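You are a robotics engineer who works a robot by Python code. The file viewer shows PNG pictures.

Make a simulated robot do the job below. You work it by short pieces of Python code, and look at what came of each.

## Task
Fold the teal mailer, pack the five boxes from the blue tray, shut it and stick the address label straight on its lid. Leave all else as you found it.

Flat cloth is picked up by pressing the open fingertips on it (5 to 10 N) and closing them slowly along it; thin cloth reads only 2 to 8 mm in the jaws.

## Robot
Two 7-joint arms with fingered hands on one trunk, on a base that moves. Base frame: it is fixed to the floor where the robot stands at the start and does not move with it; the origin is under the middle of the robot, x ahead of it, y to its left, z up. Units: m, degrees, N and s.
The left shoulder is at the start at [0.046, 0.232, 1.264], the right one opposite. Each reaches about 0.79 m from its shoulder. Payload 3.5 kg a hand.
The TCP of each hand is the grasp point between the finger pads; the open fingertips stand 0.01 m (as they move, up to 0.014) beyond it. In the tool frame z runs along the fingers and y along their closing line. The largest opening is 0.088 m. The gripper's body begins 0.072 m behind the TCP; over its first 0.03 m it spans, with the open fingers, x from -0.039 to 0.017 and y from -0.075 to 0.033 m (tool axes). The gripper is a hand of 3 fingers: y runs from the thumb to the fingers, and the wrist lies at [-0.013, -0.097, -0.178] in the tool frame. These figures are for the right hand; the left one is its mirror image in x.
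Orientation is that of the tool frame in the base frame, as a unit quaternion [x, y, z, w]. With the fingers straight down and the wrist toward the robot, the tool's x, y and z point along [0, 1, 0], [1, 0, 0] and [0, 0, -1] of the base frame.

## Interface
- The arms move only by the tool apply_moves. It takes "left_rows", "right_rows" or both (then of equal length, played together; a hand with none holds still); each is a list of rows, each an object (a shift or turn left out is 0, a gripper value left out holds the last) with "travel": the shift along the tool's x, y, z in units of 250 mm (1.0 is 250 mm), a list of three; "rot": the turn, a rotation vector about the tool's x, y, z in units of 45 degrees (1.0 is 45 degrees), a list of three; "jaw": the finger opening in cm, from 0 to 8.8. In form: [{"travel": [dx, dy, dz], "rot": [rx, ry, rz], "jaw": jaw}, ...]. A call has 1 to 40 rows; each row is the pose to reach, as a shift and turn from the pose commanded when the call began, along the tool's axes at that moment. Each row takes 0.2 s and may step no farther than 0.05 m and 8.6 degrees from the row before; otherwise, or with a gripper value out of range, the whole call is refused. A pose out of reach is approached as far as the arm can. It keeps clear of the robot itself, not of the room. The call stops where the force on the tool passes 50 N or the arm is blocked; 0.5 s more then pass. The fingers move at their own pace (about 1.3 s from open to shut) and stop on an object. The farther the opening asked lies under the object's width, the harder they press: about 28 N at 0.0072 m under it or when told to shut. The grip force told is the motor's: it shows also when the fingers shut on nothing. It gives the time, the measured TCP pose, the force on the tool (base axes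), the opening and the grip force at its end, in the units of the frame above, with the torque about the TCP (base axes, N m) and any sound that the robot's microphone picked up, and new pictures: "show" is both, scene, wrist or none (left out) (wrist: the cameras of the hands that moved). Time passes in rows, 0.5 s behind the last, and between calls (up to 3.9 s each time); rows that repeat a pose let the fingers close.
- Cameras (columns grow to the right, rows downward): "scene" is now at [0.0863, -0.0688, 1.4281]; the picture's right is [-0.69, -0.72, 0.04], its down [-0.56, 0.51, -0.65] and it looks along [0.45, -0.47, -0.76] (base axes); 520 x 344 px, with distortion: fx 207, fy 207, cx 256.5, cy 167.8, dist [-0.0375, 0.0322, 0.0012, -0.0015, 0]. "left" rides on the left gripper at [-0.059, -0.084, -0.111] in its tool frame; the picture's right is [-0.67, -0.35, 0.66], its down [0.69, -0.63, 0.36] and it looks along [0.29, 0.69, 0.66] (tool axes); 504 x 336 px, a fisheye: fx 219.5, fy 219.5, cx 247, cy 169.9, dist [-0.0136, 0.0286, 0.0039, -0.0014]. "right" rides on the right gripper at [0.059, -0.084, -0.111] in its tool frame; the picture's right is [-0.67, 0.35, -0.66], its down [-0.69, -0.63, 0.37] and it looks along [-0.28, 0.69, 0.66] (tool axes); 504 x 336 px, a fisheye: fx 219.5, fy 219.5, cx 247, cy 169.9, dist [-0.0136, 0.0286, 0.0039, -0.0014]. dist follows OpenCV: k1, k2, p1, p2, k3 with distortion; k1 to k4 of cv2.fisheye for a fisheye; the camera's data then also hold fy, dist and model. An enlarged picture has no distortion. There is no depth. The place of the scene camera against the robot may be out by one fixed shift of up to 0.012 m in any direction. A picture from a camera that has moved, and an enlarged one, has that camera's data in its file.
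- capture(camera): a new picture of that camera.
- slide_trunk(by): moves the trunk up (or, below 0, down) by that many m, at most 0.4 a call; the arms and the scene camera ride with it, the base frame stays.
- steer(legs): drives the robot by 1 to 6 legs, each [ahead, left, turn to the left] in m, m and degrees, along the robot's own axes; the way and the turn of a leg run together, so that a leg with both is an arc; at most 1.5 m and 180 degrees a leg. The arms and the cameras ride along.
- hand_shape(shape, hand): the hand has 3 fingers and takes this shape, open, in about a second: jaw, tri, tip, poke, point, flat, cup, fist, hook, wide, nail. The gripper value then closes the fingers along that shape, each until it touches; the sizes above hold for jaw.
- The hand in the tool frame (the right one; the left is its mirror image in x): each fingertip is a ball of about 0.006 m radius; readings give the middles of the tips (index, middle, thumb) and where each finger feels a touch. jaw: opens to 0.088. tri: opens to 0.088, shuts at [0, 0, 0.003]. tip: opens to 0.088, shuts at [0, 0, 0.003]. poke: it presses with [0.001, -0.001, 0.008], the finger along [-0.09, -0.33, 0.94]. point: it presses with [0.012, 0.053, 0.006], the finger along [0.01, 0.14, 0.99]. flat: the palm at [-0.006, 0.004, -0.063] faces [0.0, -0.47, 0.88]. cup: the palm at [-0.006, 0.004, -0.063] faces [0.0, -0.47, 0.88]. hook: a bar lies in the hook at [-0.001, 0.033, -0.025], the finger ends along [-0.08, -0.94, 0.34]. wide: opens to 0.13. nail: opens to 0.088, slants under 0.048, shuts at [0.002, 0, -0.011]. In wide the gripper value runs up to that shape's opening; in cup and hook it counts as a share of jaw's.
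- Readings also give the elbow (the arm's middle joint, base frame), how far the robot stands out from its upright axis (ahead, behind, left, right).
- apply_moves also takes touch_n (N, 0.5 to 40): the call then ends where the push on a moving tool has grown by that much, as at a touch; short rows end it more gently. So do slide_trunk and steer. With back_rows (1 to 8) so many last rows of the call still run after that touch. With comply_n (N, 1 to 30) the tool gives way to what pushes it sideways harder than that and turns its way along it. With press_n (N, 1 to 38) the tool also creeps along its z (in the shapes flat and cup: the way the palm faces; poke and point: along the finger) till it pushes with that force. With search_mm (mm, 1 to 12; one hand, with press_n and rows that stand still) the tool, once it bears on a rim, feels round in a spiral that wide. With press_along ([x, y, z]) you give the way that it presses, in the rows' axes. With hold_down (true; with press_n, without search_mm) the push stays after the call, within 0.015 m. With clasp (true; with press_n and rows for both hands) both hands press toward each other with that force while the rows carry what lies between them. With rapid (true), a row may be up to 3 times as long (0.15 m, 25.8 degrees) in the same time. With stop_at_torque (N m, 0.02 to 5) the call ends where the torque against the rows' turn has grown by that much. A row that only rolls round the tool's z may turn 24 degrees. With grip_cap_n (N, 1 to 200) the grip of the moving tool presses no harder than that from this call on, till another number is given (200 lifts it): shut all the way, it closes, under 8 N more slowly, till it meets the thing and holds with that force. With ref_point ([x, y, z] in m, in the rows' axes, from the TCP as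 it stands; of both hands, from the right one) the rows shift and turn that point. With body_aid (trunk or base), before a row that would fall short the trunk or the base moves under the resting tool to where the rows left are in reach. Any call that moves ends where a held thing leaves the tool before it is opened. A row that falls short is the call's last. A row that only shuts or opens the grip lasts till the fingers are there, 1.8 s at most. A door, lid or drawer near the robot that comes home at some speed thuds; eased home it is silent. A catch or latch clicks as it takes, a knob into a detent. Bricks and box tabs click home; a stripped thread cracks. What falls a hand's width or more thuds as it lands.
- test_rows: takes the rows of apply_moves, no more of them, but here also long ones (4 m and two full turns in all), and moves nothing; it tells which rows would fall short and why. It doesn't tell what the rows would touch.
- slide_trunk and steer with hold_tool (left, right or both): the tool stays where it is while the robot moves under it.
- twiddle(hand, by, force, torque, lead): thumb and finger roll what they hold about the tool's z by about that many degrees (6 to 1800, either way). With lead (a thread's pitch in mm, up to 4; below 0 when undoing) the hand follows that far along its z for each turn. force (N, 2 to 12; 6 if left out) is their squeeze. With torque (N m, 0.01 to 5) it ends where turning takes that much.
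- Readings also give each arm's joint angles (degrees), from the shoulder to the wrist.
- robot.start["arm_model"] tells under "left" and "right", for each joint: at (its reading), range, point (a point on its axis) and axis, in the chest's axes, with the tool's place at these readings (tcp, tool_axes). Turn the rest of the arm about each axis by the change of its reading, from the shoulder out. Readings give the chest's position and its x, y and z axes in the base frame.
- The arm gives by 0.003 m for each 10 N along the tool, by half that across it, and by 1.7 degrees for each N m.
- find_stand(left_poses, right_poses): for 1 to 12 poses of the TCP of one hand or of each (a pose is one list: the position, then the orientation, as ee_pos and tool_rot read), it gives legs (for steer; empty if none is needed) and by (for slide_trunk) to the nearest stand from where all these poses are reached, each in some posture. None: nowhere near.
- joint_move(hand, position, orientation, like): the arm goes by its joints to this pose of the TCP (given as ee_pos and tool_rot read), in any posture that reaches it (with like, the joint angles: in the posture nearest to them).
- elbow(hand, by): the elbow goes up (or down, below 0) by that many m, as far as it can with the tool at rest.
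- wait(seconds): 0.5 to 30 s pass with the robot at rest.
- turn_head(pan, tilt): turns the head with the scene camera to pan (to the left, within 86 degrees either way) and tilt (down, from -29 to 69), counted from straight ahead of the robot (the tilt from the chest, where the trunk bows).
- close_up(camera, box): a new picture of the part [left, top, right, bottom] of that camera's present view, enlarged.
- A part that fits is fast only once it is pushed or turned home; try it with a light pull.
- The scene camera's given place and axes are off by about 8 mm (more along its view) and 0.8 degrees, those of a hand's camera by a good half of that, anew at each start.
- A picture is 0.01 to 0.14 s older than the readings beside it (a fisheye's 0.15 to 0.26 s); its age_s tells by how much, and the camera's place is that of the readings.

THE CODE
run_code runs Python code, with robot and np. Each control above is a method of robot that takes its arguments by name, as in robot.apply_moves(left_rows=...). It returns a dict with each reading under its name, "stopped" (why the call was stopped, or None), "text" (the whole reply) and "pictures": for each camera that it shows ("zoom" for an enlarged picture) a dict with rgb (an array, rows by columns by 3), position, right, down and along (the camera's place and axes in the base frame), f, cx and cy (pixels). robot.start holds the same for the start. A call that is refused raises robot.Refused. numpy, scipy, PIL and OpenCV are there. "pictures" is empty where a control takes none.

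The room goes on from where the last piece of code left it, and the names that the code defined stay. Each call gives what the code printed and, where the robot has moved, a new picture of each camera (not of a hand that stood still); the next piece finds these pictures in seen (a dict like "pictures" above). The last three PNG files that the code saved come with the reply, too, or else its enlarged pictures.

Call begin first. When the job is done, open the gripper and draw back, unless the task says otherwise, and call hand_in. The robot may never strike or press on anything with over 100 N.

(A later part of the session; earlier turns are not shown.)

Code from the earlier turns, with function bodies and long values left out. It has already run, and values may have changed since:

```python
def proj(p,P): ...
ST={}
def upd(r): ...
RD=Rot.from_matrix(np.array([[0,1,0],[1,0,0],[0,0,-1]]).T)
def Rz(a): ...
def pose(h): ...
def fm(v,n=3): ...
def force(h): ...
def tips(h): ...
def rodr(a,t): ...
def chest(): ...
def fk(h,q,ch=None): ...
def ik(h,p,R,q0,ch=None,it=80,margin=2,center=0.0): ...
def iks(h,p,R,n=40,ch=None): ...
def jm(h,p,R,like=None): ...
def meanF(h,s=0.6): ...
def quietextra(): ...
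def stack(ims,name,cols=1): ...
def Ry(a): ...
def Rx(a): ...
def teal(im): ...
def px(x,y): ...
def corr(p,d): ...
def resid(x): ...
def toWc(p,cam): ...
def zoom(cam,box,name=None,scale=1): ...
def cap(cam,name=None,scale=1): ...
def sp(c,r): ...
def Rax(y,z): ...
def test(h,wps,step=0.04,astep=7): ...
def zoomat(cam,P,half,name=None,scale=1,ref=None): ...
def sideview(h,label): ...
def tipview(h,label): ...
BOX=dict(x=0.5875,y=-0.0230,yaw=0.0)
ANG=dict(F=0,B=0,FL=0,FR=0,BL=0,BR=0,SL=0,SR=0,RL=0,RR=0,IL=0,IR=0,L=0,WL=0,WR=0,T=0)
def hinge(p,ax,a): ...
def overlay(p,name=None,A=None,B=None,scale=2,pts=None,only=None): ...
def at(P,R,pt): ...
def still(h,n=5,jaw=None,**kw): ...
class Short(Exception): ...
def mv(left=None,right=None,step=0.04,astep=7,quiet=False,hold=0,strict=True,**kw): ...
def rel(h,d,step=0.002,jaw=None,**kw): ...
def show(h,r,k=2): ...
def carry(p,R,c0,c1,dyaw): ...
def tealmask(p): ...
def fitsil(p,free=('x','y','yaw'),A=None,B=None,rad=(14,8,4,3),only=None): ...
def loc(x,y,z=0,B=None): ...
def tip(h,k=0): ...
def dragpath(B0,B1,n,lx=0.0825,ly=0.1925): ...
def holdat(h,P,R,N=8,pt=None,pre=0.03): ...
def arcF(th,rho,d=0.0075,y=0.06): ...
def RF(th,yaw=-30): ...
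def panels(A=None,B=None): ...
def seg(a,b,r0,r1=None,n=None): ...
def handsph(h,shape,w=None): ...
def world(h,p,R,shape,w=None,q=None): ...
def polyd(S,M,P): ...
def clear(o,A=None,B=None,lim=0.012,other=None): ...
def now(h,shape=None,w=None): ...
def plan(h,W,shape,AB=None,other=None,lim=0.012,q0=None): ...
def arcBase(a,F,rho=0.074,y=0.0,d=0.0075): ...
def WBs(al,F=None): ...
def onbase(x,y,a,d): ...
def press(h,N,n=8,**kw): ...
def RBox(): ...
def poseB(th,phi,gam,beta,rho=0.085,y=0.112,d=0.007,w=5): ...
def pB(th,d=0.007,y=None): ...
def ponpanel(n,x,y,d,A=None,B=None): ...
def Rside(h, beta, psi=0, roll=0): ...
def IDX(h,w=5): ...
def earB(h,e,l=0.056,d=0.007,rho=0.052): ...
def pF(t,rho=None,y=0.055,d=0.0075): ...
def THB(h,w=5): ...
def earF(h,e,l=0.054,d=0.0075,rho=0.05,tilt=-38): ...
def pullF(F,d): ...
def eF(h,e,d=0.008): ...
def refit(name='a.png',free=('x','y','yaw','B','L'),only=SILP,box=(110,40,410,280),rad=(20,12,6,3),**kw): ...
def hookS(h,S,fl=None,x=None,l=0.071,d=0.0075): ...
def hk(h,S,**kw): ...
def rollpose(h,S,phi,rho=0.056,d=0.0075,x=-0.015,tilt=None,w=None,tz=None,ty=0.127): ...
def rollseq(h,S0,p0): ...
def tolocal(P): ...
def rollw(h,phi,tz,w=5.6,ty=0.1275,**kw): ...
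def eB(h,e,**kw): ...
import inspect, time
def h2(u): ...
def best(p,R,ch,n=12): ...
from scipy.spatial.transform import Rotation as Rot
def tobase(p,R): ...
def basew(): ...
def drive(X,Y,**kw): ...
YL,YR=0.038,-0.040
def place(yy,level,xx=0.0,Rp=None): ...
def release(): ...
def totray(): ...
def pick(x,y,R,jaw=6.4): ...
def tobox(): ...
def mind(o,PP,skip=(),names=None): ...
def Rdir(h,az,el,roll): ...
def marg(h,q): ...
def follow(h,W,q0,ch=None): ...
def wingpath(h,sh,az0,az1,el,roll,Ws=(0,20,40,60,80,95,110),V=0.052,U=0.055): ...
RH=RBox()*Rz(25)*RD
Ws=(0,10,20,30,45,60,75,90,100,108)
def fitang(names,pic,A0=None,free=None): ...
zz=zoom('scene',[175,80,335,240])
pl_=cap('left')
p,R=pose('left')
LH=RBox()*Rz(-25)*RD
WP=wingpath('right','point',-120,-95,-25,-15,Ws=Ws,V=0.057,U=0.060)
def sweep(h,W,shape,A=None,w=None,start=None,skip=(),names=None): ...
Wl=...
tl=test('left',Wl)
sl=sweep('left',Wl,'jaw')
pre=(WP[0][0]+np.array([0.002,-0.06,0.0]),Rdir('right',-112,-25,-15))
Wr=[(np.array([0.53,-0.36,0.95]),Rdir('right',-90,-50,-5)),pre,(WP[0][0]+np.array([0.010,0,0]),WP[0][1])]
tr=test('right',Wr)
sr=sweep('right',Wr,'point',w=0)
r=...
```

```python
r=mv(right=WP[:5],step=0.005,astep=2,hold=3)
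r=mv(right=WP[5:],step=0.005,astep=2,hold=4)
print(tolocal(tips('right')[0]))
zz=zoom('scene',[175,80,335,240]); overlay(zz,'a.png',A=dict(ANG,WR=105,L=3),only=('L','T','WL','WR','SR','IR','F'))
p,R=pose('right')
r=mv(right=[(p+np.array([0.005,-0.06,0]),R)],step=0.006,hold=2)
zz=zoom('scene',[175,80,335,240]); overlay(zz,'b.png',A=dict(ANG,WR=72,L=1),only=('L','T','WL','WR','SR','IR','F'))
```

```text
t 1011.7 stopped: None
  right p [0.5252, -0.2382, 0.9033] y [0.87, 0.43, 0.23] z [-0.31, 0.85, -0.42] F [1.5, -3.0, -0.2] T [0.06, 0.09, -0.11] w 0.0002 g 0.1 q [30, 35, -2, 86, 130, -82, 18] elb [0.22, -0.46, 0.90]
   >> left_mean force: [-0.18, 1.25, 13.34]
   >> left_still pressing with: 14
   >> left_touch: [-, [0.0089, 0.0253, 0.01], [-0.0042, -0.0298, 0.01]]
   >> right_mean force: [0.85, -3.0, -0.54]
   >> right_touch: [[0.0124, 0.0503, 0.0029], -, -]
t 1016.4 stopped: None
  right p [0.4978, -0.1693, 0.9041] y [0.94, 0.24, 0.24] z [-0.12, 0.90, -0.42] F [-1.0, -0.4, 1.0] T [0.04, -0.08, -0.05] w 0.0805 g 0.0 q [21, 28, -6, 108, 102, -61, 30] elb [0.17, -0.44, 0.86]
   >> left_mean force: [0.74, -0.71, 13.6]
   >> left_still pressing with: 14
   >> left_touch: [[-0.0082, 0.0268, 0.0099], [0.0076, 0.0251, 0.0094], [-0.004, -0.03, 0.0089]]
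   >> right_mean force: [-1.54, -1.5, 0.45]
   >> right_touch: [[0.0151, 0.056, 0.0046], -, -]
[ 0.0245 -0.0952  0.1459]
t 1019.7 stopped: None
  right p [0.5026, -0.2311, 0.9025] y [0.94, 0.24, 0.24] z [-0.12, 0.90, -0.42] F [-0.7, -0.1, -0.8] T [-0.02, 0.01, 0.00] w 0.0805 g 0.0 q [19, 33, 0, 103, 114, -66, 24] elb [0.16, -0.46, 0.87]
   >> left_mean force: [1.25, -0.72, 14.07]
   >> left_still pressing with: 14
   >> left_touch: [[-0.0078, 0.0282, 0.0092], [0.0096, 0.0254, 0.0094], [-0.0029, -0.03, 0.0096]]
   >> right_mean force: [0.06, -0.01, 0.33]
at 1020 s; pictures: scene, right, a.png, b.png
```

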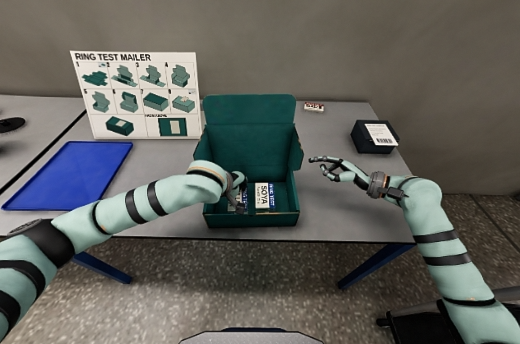

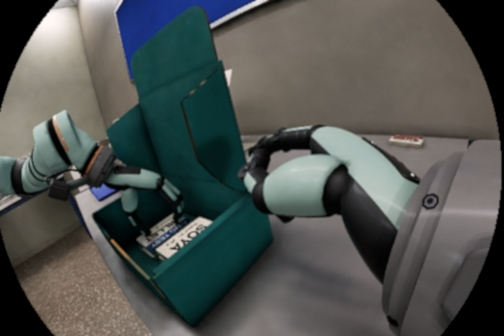

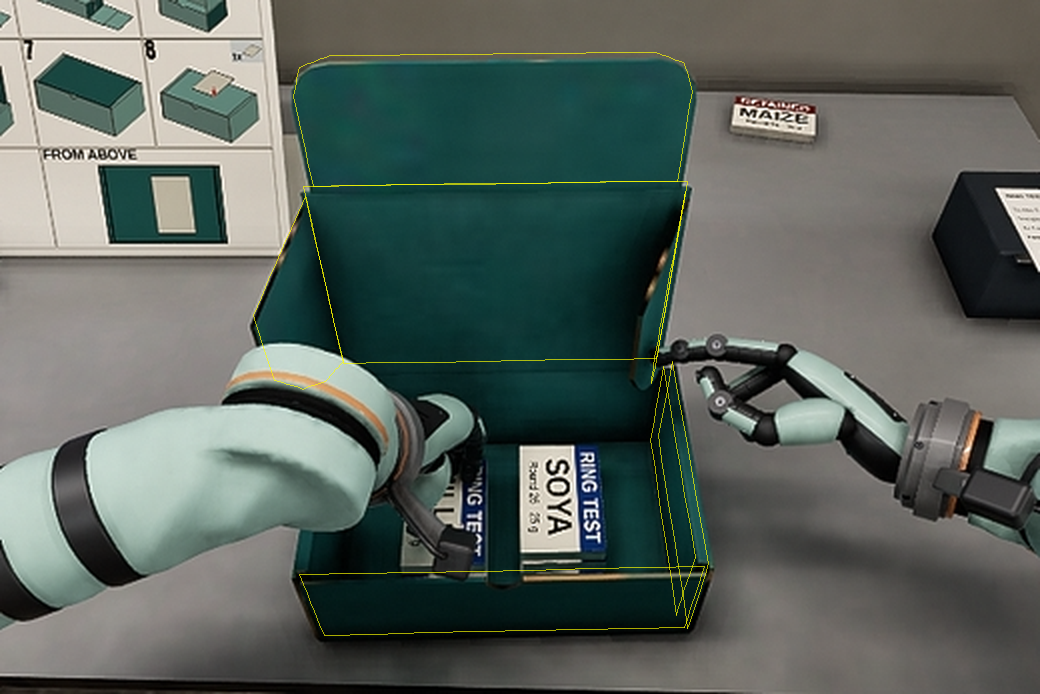

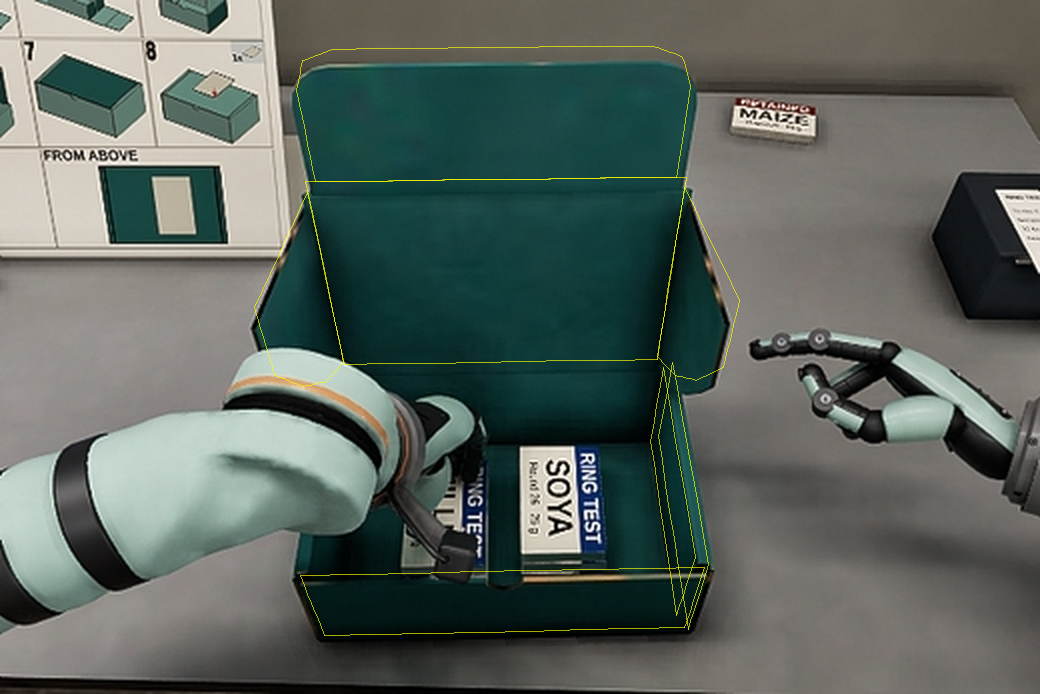

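```python
ANG['WR']=78; ANG['L']=6
r=rel('left',[0,0,0.012],step=0.004)
Wl=[(loc(-0.02,YL,0.135),LH,4.0),(np.array([0.44,0.02,0.92]),LH,4.0),(np.array([0.435,0.10,0.93]),Rz(-40)*RD,4.0),(np.array([0.45,0.20,0.935]),Rdir('left',-75,-55,-10),4.0)]
print(sweep('left',Wl,'jaw'))
mv(left=Wl,step=0.03)
p,R=pose('right')
mv(right=[(p+np.array([-0.01,-0.08,0.03]),R)],step=0.03)
r=robot.hand_shape(shape='jaw',hand='right'); upd(r)
zz=zoom('scene',[175,80,335,240])
out=fitsil(zz,free=('x','y','yaw','B','L','T','WL','WR'),only=('SL','SR','F','L','T','WL','WR'))
print(out)
```

```text
t 1020.8 stopped: None
  left p [0.5114, -0.0216, 0.8216] y [0.92, -0.38, 0.00] z [-0.00, -0.00, -1.00] F [-1.0, 0.5, 0.2] T [-0.02, -0.01, -0.01] w 0.0391 g 0.1 q [56, 37, -53, 110, 58, -91, 78] elb [0.31, 0.29, 0.96]
[(29, 'middle/B'), (45, 'thumb/F'), (27, 'middle/WL'), (31, 'middle/WL')]
t 1025.7 stopped: None
  left p [0.4516, 0.2005, 0.9346] y [0.98, 0.16, 0.10] z [0.17, -0.55, -0.82] F [-0.1, -0.0, 0.0] T [0.01, -0.04, 0.02] w 0.0396 g 0.1 q [3, 70, 5, 134, 74, -60, 80] elb [0.09, 0.45, 1.01]
t 1026.7 stopped: None
  right p [0.4929, -0.3079, 0.9342] y [0.94, 0.24, 0.24] z [-0.12, 0.90, -0.42] F [0.6, -0.7, -0.1] T [-0.00, 0.01, -0.02] w 0.0805 g 0.1 q [17, 42, 8, 101, 128, -73, 23] elb [0.15, -0.51, 0.90]
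fit {'x': 0.5104, 'y': -0.0594, 'yaw': 2.4382, 'B': 89.3678, 'L': 2.0392, 'T': -2.7686, 'WL': 73.2503, 'WR': 79.9916} n 226 med 0.77
({'F': 89, 'B': np.float64(89.36777003995363), 'FL': 90, 'FR': 90, 'BL': 90, 'BR': 90, 'SL': 90, 'SR': 90, 'RL': 90, 'RR': 90, 'IL': 90, 'IR': 90, 'L': np.float64(2.039196235565558), 'WL': np.float64(73.25032351197126), 'WR': np.float64(79.99163630044899), 'T': np.float64(-2.768647315657271)}, {'x': np.float64(0.51039585988603), 'y': np.float64(-0.05935815889594662), 'yaw': np.float64(2.438154982172244)})
at 1028 s; pictures: scene, right, left, 829_zoom.png
```

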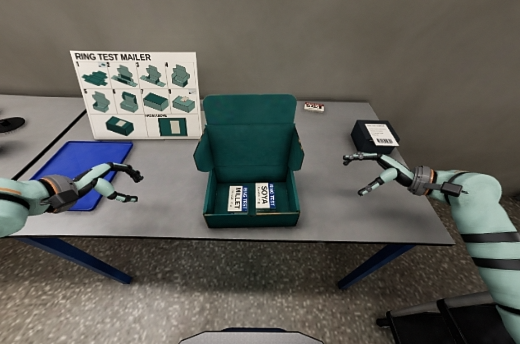

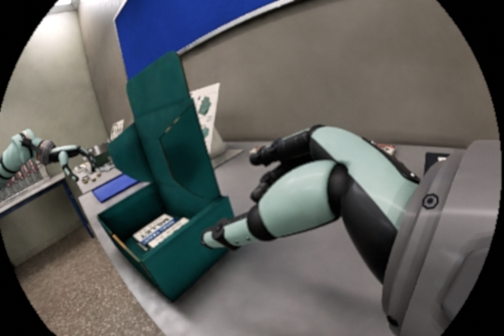

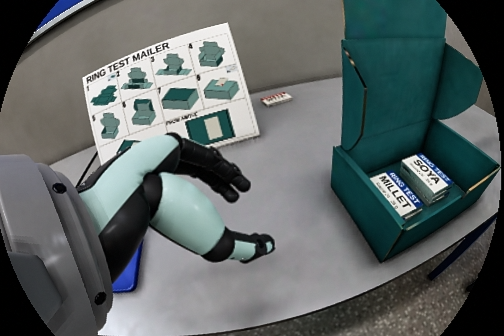

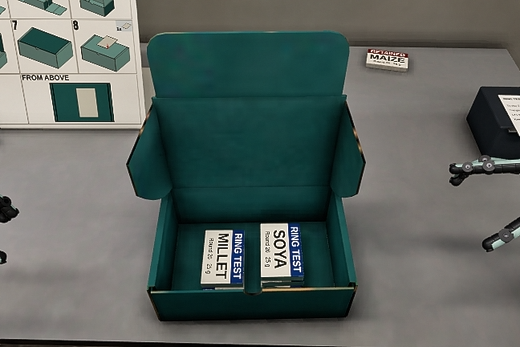

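```python
ANG.update(out[0]); BOX.update(out[1])
pl_=cap('left'); overlay(pl_,'a.png',only=('L','T','WL','WR','SL','IL','F','B'))
pr_=cap('right'); overlay(pr_,'b.png',only=('L','T','WL','WR','SR','IR','F','B'))
def Rtuck(h,phi,skew):
    s=1 if h=='left' else -1
    f=np.radians(phi); z=np.array([np.sin(f),0,-np.cos(f)]); y=np.array([np.cos(f),0,np.sin(f)])
    k=np.radians(skew); z=np.cos(k)*z+np.sin(k)*np.array([0,-s,0.])
    return RBox()*Rax(y,z)
def tuckpose(h,T,L,lag,skew,t=0.066,yy=0.0):
    A=dict(ANG,T=T,L=L)
    c=ponpanel('T',0.310+t,yy,0.0,A)
    R=Rtuck(h,A['B']-90+L+T-lag,skew)
    return at(c,R,np.array([0,0,0.003])),R,A
seq=[(-2.8,2,0),(10,3,0),(25,3,0),(45,3,0),(65,3,5),(85,3,10),(100,3,18)]
for h in ('right',):
  for skew in (0,20):
    W=[tuckpose(h,T,L,lag,skew)[:2] for T,L,lag in seq]
    s=iks(h,*W[0],n=30); seen_=[]
    print(h,skew,W[0][0].round(3),W[-1][0].round(3))
    for m,q,e in s:
        if any(np.abs(q-q2).max()<30 for q2 in seen_): continue
        seen_.append(q); qs,em=follow(h,W,q)
        print('   ',round(min(marg(h,v) for v in qs)),round(em,3),qs[0].round().astype(int),qs[3].round().astype(int),qs[-1].round().astype(int),e.round(2))
        if len(seen_)>3: break
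    print([mind(world(h,*tuckpose(h,T,L,lag,skew)[:2],'jaw',0.2),panels(dict(ANG,T=T,L=L)),names=('L','WL','WR','F','SL','SR')) for T,L,lag in seq[-2:]])
```

```text
right 0 [ 0.586 -0.056  1.083] [ 0.514 -0.059  1.001]
    6 0.0 [ 103   33  -59   84   99 -114  104] [  95   37  -78  124   53 -132  145] [  82   27 -101  110   13 -152  166] [ 0.39 -0.33  1.18]
    2 0.092 [ 128   38  -97   84 -114   79 -129] [ 161    9 -140  123 -162   83  -36] [ 144  -21 -145  108 -162  133  -34] [ 0.36 -0.32  1.29]
    2 0.112 [ 82 -16  10  83  95 152 129] [ 35 -21 -25 122 113  83 170] [ -1 -21 -21 108 162 -19 168] [ 0.34 -0.15  1.03]
    3 0.0 [  83  -20   14   83   33 -148   69] [  51    5  -37  123    3 -109   75] [ 45  21 -64 110 -52 -91 112] [ 0.33 -0.13  1.04]
[(np.float64(0.058060238154440356), 'index/L'), (np.float64(0.05259772411830037), 'cam/F')]
right 20 [ 0.586 -0.057  1.083] [ 0.514 -0.06   1.001]
    15 0.0 [  87   33  -39   92   91 -109  104] [ 67  38 -53 129  22 -96 112] [ 57  37 -76 115 -47 -87 134] [ 0.39 -0.36  1.11]
    8 0.0 [113  48 -81  93 100 -71 101] [102  50 -90 130  31 -98 150] [  85   37 -106  115  -14 -124  164] [ 0.37 -0.39  1.24]
    2 0.18 [ 112   48  -80   93 -120   72 -119] [ 168  -13 -145  130 -162   74   21] [ 146  -21 -145  113 -162  131   -9] [ 0.37 -0.39  1.24]
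    2 0.122 [ 79 -20  21  92 108 145 138] [ 32 -20 -15 127 144  76 168] [  9 -10 -23 113 162  -7 170] [ 0.33 -0.14  1.02]
[(np.float64(0.05498987761866637), 'middle/L'), (np.float64(0.05376611569942882), 'middle/L')]
at 1028 s; pictures: a.png, b.png
```

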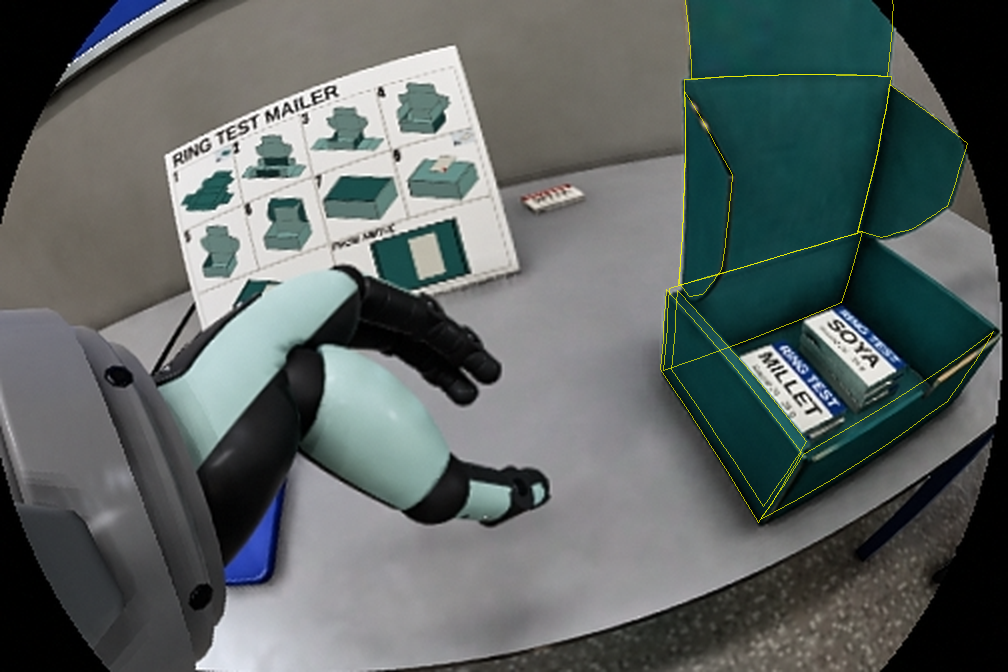

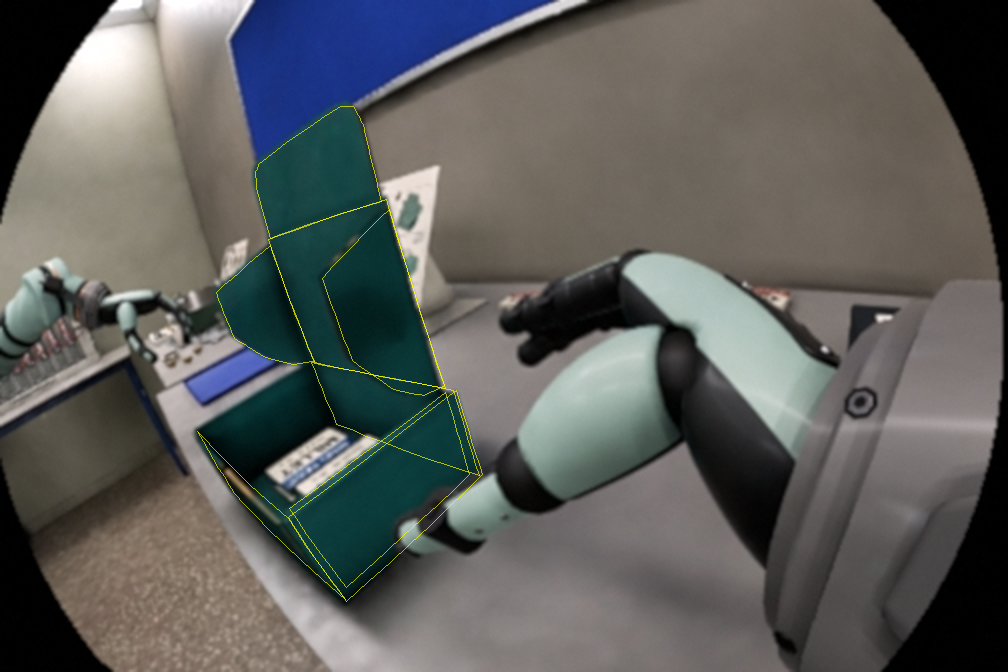

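```python
SK=20
p0,R0,_=tuckpose('right',ANG['T'],ANG['L'],0,SK)
up=-R0.apply([0,0,1])
Wr=[(np.array([0.52,-0.31,1.05]),Rdir('right',-90,-50,-5),3.0),(np.array([0.56,-0.25,1.14]),R0,3.0),(p0+0.05*up,R0,3.0),(p0+0.025*up,R0,3.0)]
Wl=[(np.array([0.47,0.20,1.0]),Rdir('left',-85,-35,-10),4.0)]
tr=test('right',Wr+[tuckpose('right',T,L,lag,SK)[:2] for T,L,lag in seq]) if False else test('right',Wr)
sr=sweep('right',Wr,'jaw'); tl=test('left',Wl); print(tr,sr,tl,sweep('left',Wl,'jaw'))
if 'every row' in tr and min(s[0] for s in sr)>8 and 'every row' in tl:
    mv(left=Wl); mv(right=Wr,step=0.03,hold=2)
    W=[(p0,R0)]+[tuckpose('right',T,L,lag,SK)[:2] for T,L,lag in seq[1:]]
    print(test('right',W))
    pl_=cap('left'); overlay(pl_,'a.png',only=('L','T','WL','WR','SL','IL','F','B'))
    pr_=cap('right'); overlay(pr_,'b.png',only=('L','T','WL','WR','SR','IR','F','B'))
```

```text
every row is in reach
right fingertips at the last pose, as now bent (base frame): [[0.554, -0.318, 1.105], [0.547, -0.33, 1.099], [0.459, -0.285, 1.107]] [(112, 'index/WR'), (99, 'index/T'), (29, 'middle/T'), (15, 'middle/T')] every row is in reach
left fingertips at the last pose, as now bent (base frame): [[0.531, -0.026, 1.006], [0.535, -0.019, 0.994], [0.485, -0.003, 0.994]] [(122, 'index/WL')]
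t 1029.2 stopped: None
  left p [0.4678, 0.1996, 1.0007] y [0.99, 0.03, 0.14] z [0.11, -0.81, -0.57] F [-0.4, -0.3, 0.2] T [0.00, 0.01, 0.02] w 0.0396 g 0.0 q [5, 67, 12, 122, 109, -49, 50] elb [0.09, 0.45, 1.00]
t 1034.0 stopped: None
  right p [0.5866, -0.0674, 1.1066] y [1.00, 0.05, -0.02] z [-0.04, 0.34, -0.94] F [0.1, 0.5, 0.6] T [0.00, -0.01, 0.00] w 0.0304 g 0.0 q [94, 40, -47, 92, 96, -102, 104] elb [0.39, -0.38, 1.15]
   >> left_mean force: [-0.14, 0.01, -0.02]
   >> right_mean force: [-0.1, -0.08, -0.14]
every row is in reach
right fingertips at the last pose, as now bent (base frame): [[0.448, -0.263, 1.021], [0.447, -0.278, 1.021], [0.443, -0.266, 0.979]]
at 1034 s; pictures: scene, right, left, a.png, b.png
```

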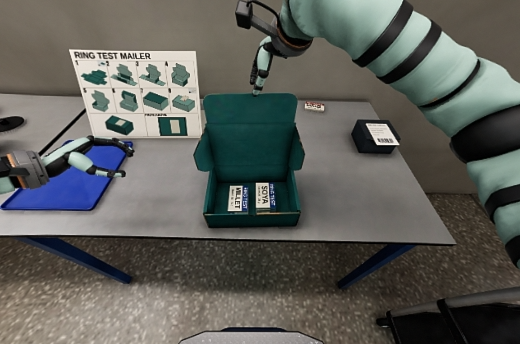

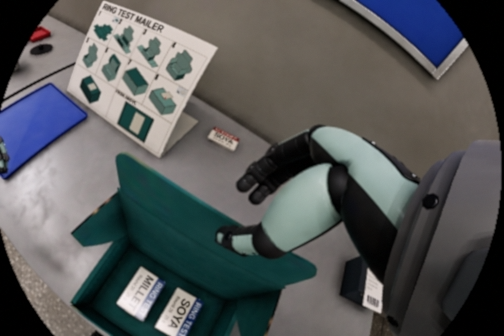

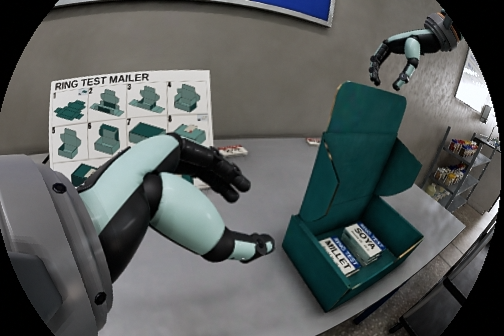

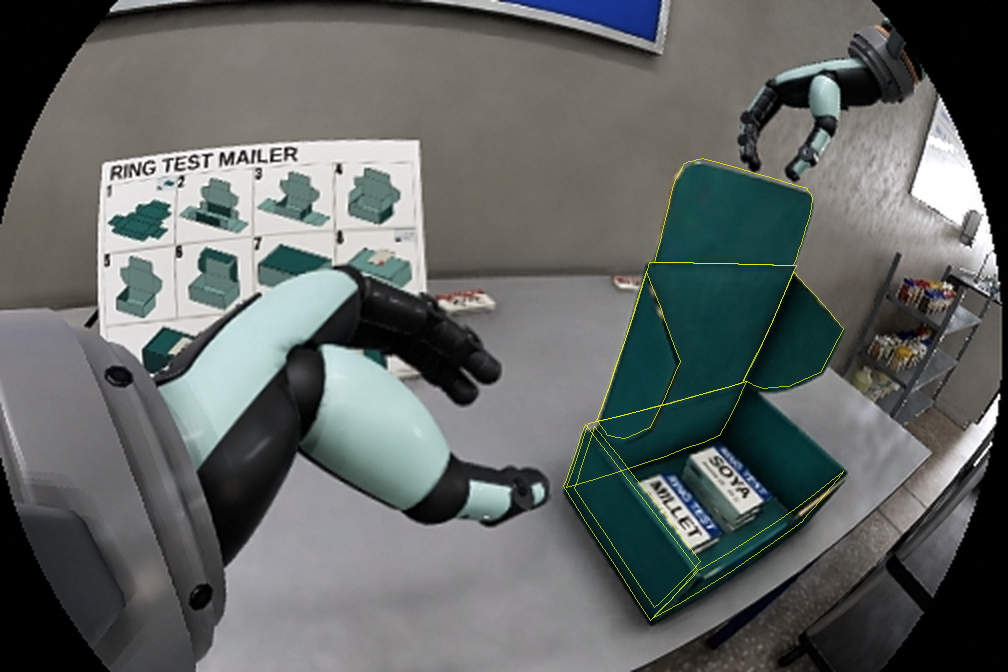

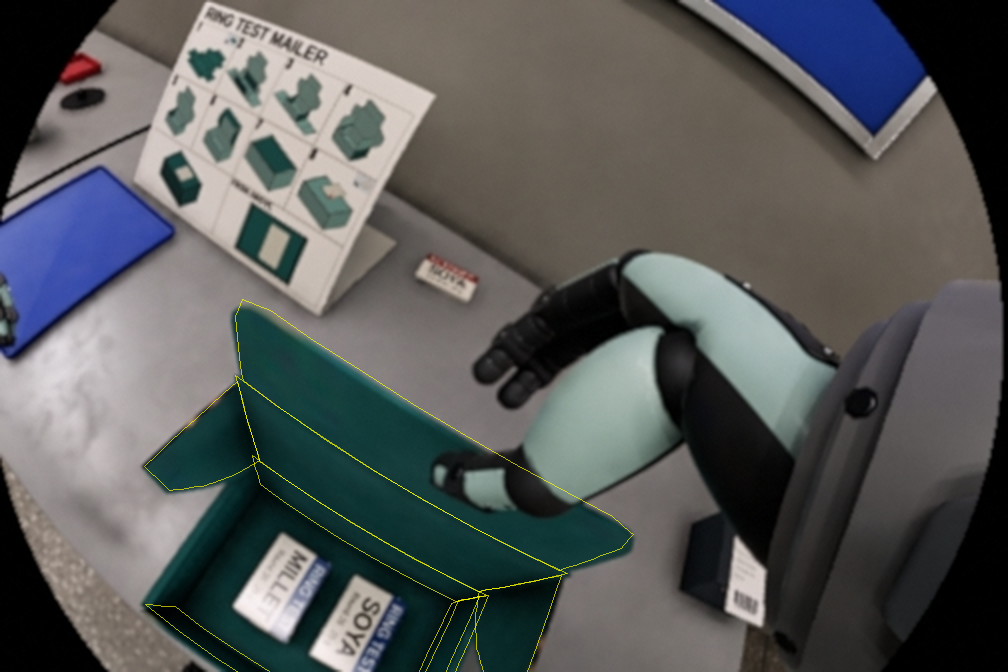

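```python
TT=0.063
p0,R0,_=tuckpose('right',ANG['T'],ANG['L'],0,SK,t=TT)
r=mv(right=[(p0,R0,3.0)],step=0.006,hold=2)
r=still('right',10,jaw=0,grip_cap_n=12)
W=[tuckpose('right',T,3,0,SK,t=TT)[:2] for T in (5,15,25,35,45)]
r=mv(right=W,step=0.005,astep=3,hold=3)
A=dict(ANG,T=45,L=3)
pl_=cap('left'); overlay(pl_,'a.png',A=A,only=('L','T','WL','WR','SL','IL','F','B'))
zoomat('left',pose('right')[0],45,'b.png',1);
```

```text
t 1035.4 stopped: None
  right p [0.5856, -0.0581, 1.0808] y [1.00, 0.04, -0.02] z [-0.04, 0.34, -0.94] F [0.5, 0.7, 0.2] T [-0.04, 0.01, 0.02] w 0.0304 g 0.0 q [92, 38, -48, 93, 93, -100, 104] elb [0.39, -0.38, 1.14]
   >> left_mean force: [-0.74, 0.04, -0.16]
   >> right_mean force: [0.32, 0.2, 0.1]
t 1039.2 stopped: None
  right p [0.5859, -0.0580, 1.0803] y [1.00, 0.04, -0.02] z [-0.03, 0.34, -0.94] F [-0.6, 0.8, 0.2] T [0.01, -0.00, 0.01] w 0.0001 g 12.6 q [92, 38, -48, 93, 93, -100, 104] elb [0.39, -0.38, 1.14]
   >> left_mean force: [0.05, 0.03, -0.04]
   >> right_mean force: [-0.09, 0.2, 0.06]
   >> right_touch: [[0.0038, -0.0003, 0.0026], [-0.0094, 0.0007, 0.0032], [-0.0005, -0.0037, 0.0021]]
t 1043.7 stopped: None
  right p [0.5285, -0.0600, 1.0656] y [0.68, 0.02, 0.73] z [0.67, 0.38, -0.63] F [-4.1, -0.4, 15.2] T [-0.01, -0.06, 0.07] w 0.0009 g 11.7 q [73, 42, -59, 130, 25, -98, 120] elb [0.36, -0.42, 1.05]
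   >> left_mean force: [0.24, 0.01, 0.11]
   >> right_mean force: [-3.6, 0.62, 15.91]
   >> right_touch: [[0.0056, 0.0045, 0.0027], [-0.011, 0.0031, 0.003], [0.0007, 0.0024, 0.0018]]
at 1044 s; pictures: scene, right, a.png, b.png
```

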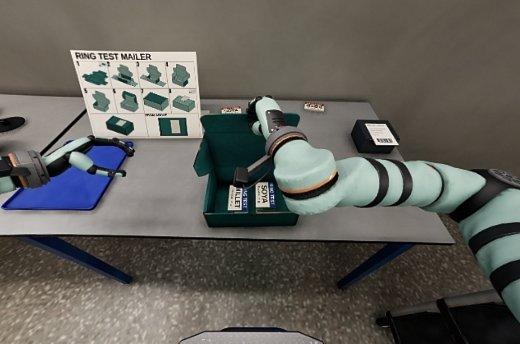

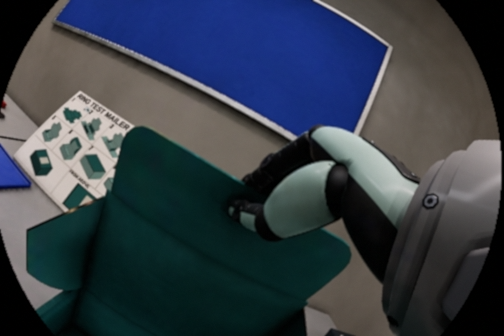

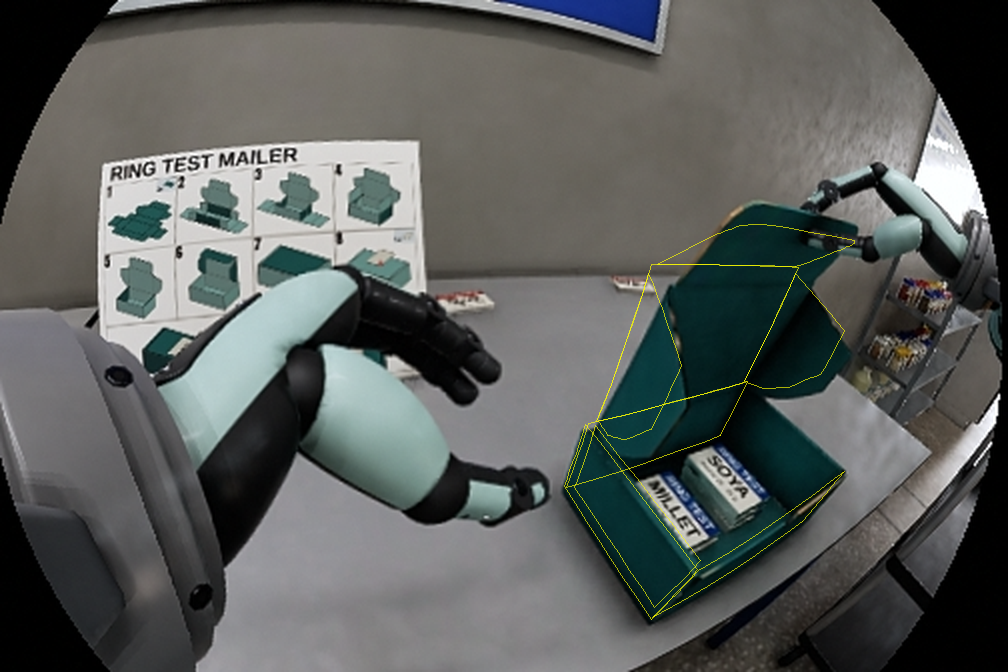

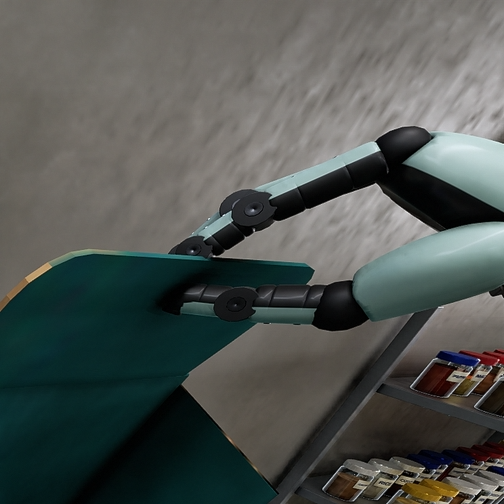

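```python
zl=zoom('left',[270,70,490,290])
o=fitsil(zl,free=('L','T'),A=dict(ANG,L=16,T=0),only=('L','T','WL','WR'))
overlay(zl,'a.png',A=o[0],B=o[1],only=('L','T','WL','WR','SL','IL','F','B'))
print(tolocal(pose('right')[0]), ST['right_fingertips'])
```

```text
fit {'L': 12.2161, 'T': 15.3984} n 155 med 0.5
[ 0.0181 -0.0014  0.2856] [[0.0033, 0.0081, 0.0051], [-0.0113, 0.006, 0.0035], [0.002, -0.0022, 0.0002]]
at 1044 s; pictures: a.png
```

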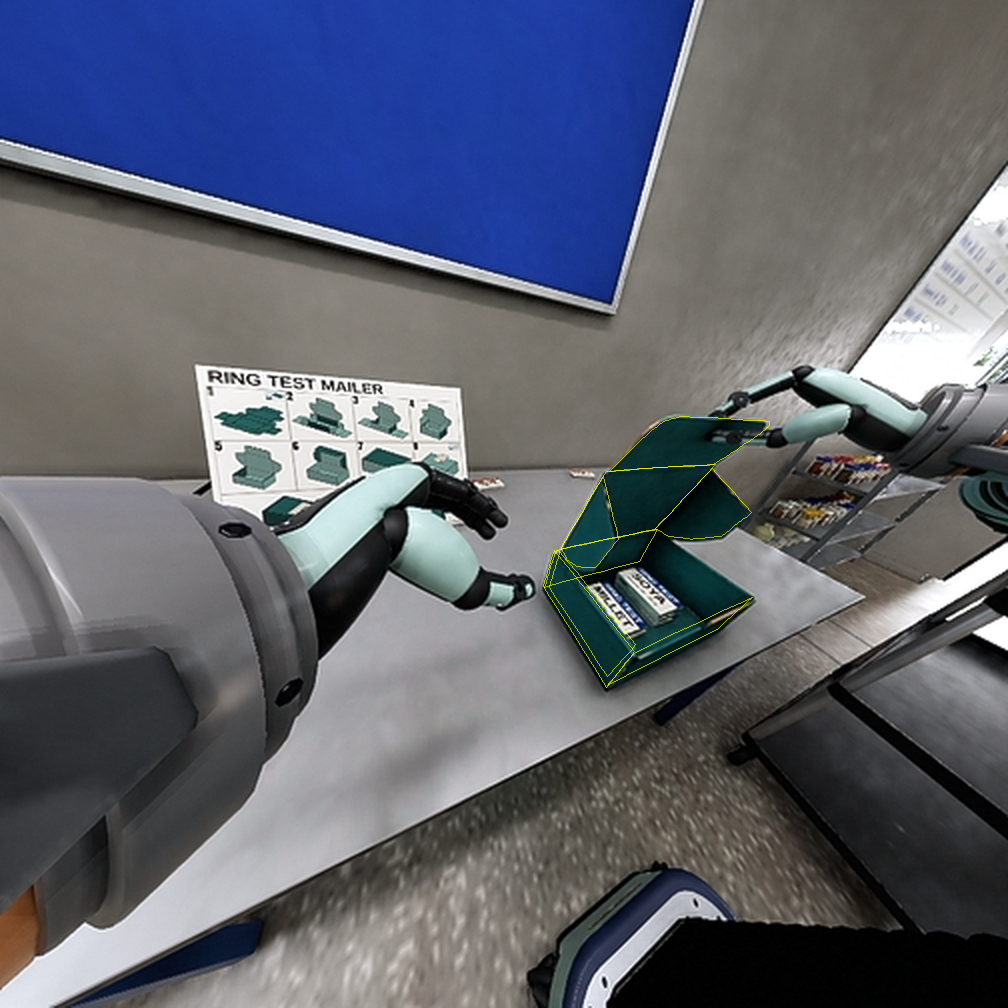

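```python
TT=0.060
def state(pic,A):
    o=fitsil(pic,free=('L','T'),A=A,only=('L','T','WL','WR')); return o[0]
def moments(A):
    F=-meanF('right') if False else None
for T in (52,60,68):
    r=mv(right=[tuckpose('right',T,3,T-48,SK,t=TT)[:2]],step=0.003,astep=3,hold=3)
    if np.linalg.norm(force('right'))>24: break
pl_=cap('left')
A=state(pl_,dict(ANG,L=6,T=T-8)); overlay(pl_,'a.png',A=A,only=('L','T','WL','WR','SL','IL','F','B'))
```

```text
t 1045.5 stopped: None
  right p [0.5328, -0.0596, 1.0469] y [0.64, 0.03, 0.77] z [0.71, 0.37, -0.60] F [-1.8, -1.5, 7.1] T [-0.00, -0.11, 0.01] w 0.0 g 11.7 q [71, 42, -63, 128, 17, -95, 121] elb [0.36, -0.43, 1.04]
   >> left_mean force: [0.13, 0.02, -0.16]
   >> right_mean force: [-1.78, -0.49, 7.0]
   >> right_touch: [[0.0044, 0.0023, 0.0034], [-0.0094, 0.0041, 0.0062], [0.0015, -0.0003, 0.0012]]
t 1046.8 stopped: None
  right p [0.5263, -0.0607, 1.0460] y [0.63, 0.02, 0.77] z [0.72, 0.37, -0.60] F [-2.4, -2.5, 7.3] T [-0.07, -0.12, 0.00] w 0.0 g 12.0 q [70, 41, -63, 129, 16, -97, 121] elb [0.35, -0.42, 1.03]
   >> left_mean force: [-0.03, 0.16, -0.02]
   >> right_mean force: [-1.71, -1.67, 6.88]
   >> right_touch: [[0.0052, 0.0044, 0.0045], [-0.0094, 0.0036, 0.0062], [0.0018, -0.0001, 0.0004]]
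t 1048.3 stopped: None
  right p [0.5222, -0.0582, 1.0365] y [0.64, 0.03, 0.77] z [0.71, 0.37, -0.60] F [-1.6, -2.8, 8.0] T [-0.08, -0.23, 0.01] w 0.0 g 11.8 q [69, 41, -64, 129, 15, -96, 121] elb [0.35, -0.42, 1.03]
   >> left_mean force: [-0.12, -0.15, 0.05]
   >> right_mean force: [-2.66, -1.67, 8.06]
   >> right_touch: [[0.0052, 0.0033, 0.0052], [-0.0114, 0.0062, 0.0093], [0.0023, -0.0025, 0.0004]]
fit {'L': 2.4789, 'T': 70.9267} n 187 med 1.03
at 1048 s; pictures: scene, right, a.png
```

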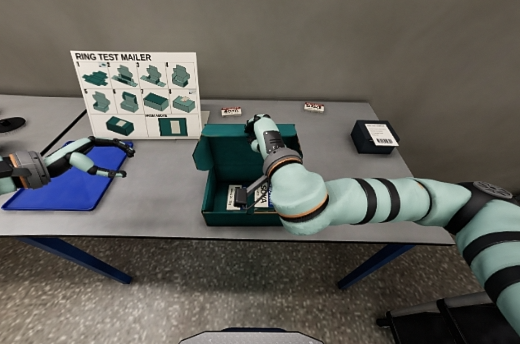

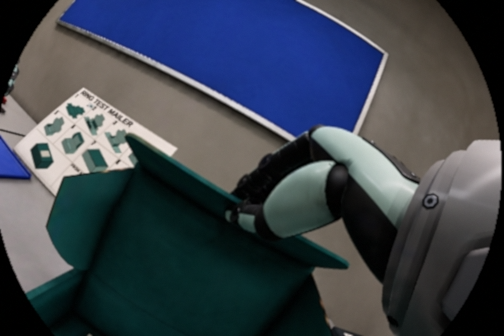

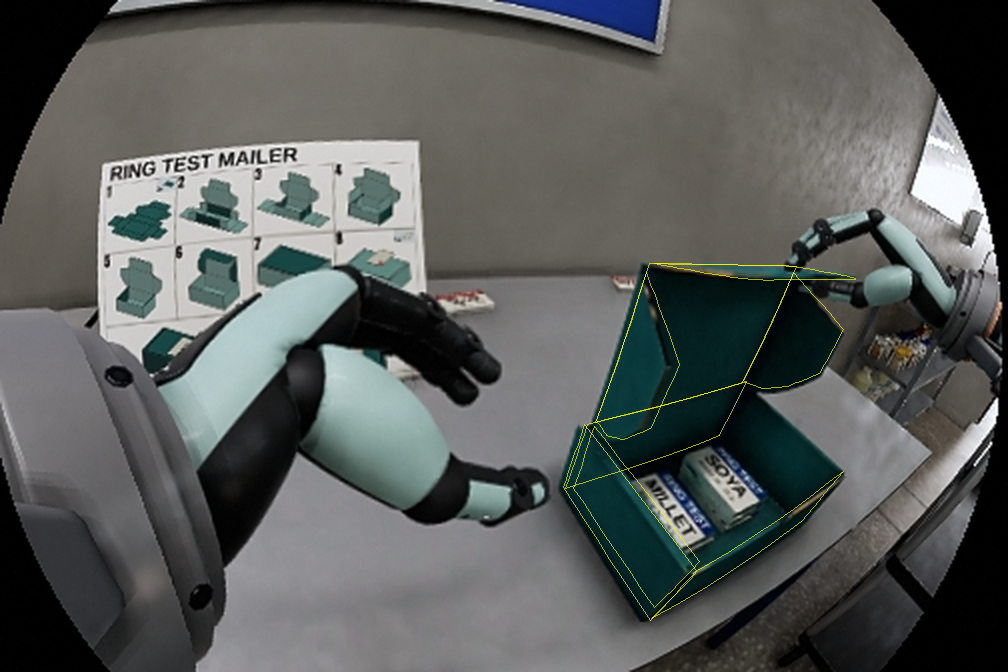

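```python
o=fitsil(pl_,free=('x','y','yaw','L','T'),A=dict(ANG,L=2,T=71),only=('L','T','WL','WR','SL','SR','F'))
ps_=zoom('scene',[175,80,335,240]); o2=fitsil(ps_,free=('x','y','yaw','L','T'),A=o[0],B=o[1],only=('L','T','WL','SL','F'))
overlay(pl_,'a.png',A=o[0],B=o[1],only=('L','T','WL','WR','SL','IL','F','B'))
overlay(ps_,'b.png',A=o[0],B=o[1],only=('L','T','WL','WR','SL','IL','F','B'))
Bn=o[1]; M,P=panels(o[0],Bn)['T']
c=tips('right').mean(0); print(np.linalg.inv(M)@np.r_[c,1])
```

```text
fit {'x': 0.51, 'y': -0.0532, 'yaw': 1.8466, 'L': 3.0775, 'T': 69.8655} n 352 med 0.51
fit {'x': 0.5108, 'y': -0.0555, 'yaw': 1.2043, 'L': 1.3675, 'T': 70.4674} n 166 med 0.98
[ 0.3682 -0.0043 -0.0046  1.    ]
at 1048 s; pictures: a.png, b.png
```

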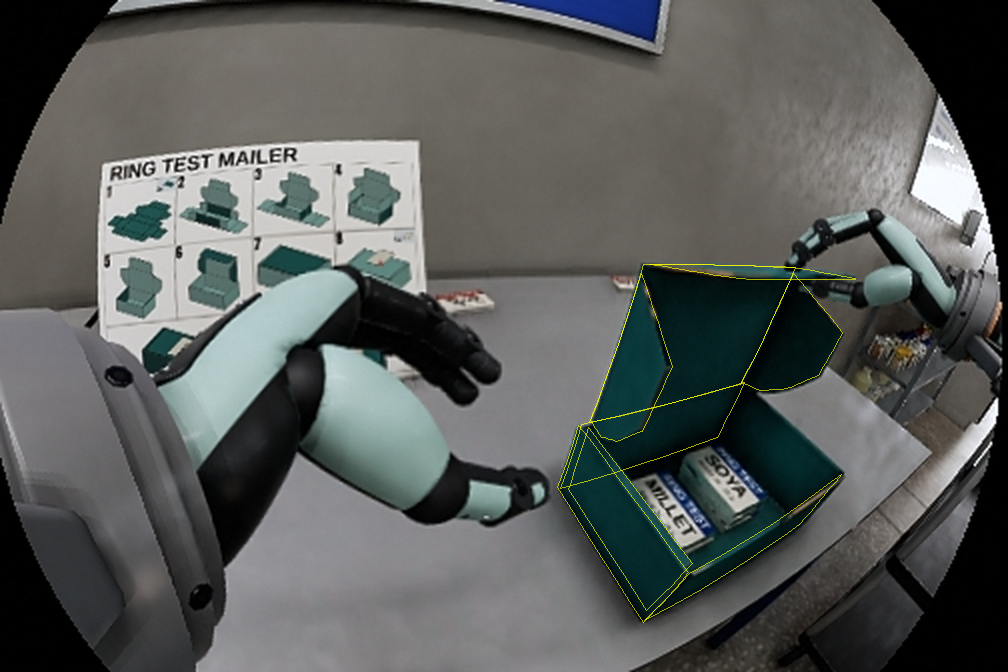

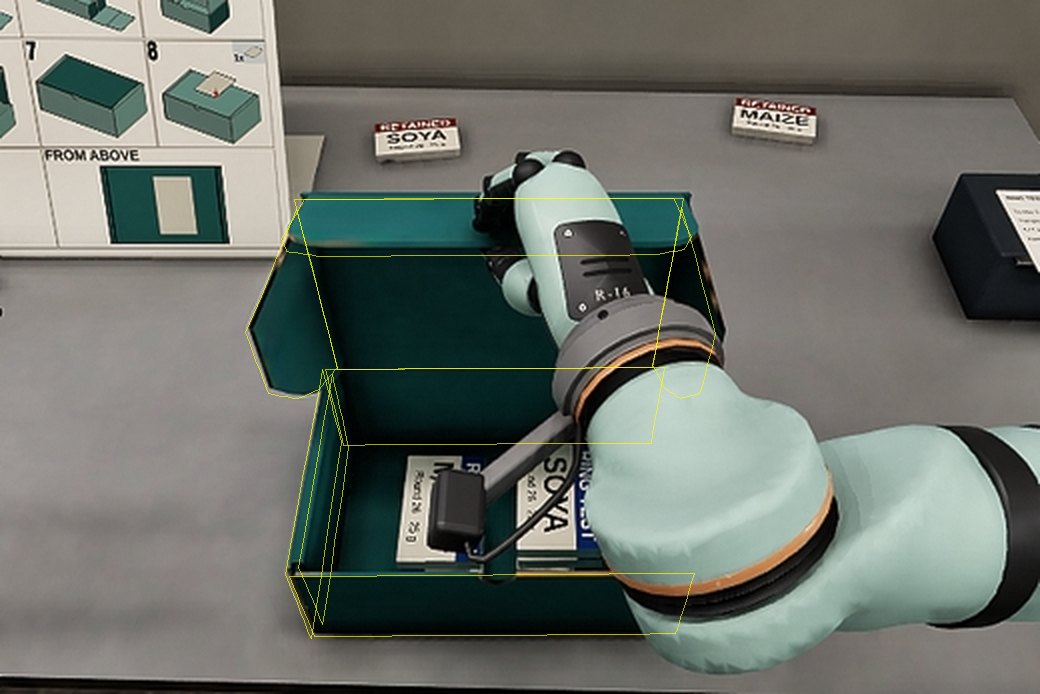

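```python
BOX.update(x=0.5105,y=-0.055,yaw=1.5); TT=0.058
W=[tuckpose('right',T,3,lag,SK,t=TT,yy=-0.003)[:2] for T,lag in [(70,8),(80,7),(90,9),(96,11)]]
t=test('right',W); print(t)
if 'every row' in t:
    r=mv(right=W[:2],step=0.003,astep=2.5,hold=3)
    r=mv(right=W[2:],step=0.003,astep=2.5,hold=3)
    pl_=cap('left')
    o=fitsil(pl_,free=('x','y','yaw','L','T'),A=dict(ANG,L=3,T=96),only=('L','T','WL','WR','SL','SR','F'))
    overlay(pl_,'a.png',A=o[0],B=o[1],only=('L','T','WL','WR','SL','IL','F','B'))
```

```text
every row is in reach
right fingertips at the last pose, as now bent (base frame): [[0.457, -0.264, 1.008], [0.459, -0.279, 1.009], [0.455, -0.267, 0.997]]
t 1051.2 stopped: None
  right p [0.5221, -0.0584, 1.0202] y [0.26, 0.01, 0.97] z [0.90, 0.37, -0.24] F [-1.4, 1.0, 5.2] T [-0.07, -0.11, 0.01] w 0.0007 g 12.2 q [66, 40, -78, 121, -25, -95, 133] elb [0.34, -0.42, 1.00]
   >> left_mean force: [-0.23, 0.3, 0.09]
   >> right_mean force: [-1.13, 0.85, 5.36]
   >> right_touch: [[0.0045, 0.004, 0.0044], [-0.0086, 0.0052, 0.0063], [0.0028, 0.0011, 0.0]]
t 1053.3 stopped: None
  right p [0.5222, -0.0586, 1.0061] y [0.04, 0.00, 1.00] z [0.93, 0.36, -0.04] F [-0.0, 0.1, 4.8] T [-0.08, -0.14, -0.03] w 0.0008 g 11.9 q [64, 37, -83, 112, -42, -96, 140] elb [0.34, -0.41, 0.98]
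   >> left_mean force: [0.06, -0.24, -0.01]
   >> right_mean force: [-1.05, 1.12, 5.05]
   >> right_touch: [[0.0037, 0.0047, 0.0042], [-0.0088, 0.0053, 0.006], [0.0023, 0.0016, -0.0002]]
fit {'x': 0.5105, 'y': -0.0536, 'yaw': 1.7347, 'L': 2.6537, 'T': 93.6418} n 322 med 0.48
at 1053 s; pictures: scene, right, a.png
```

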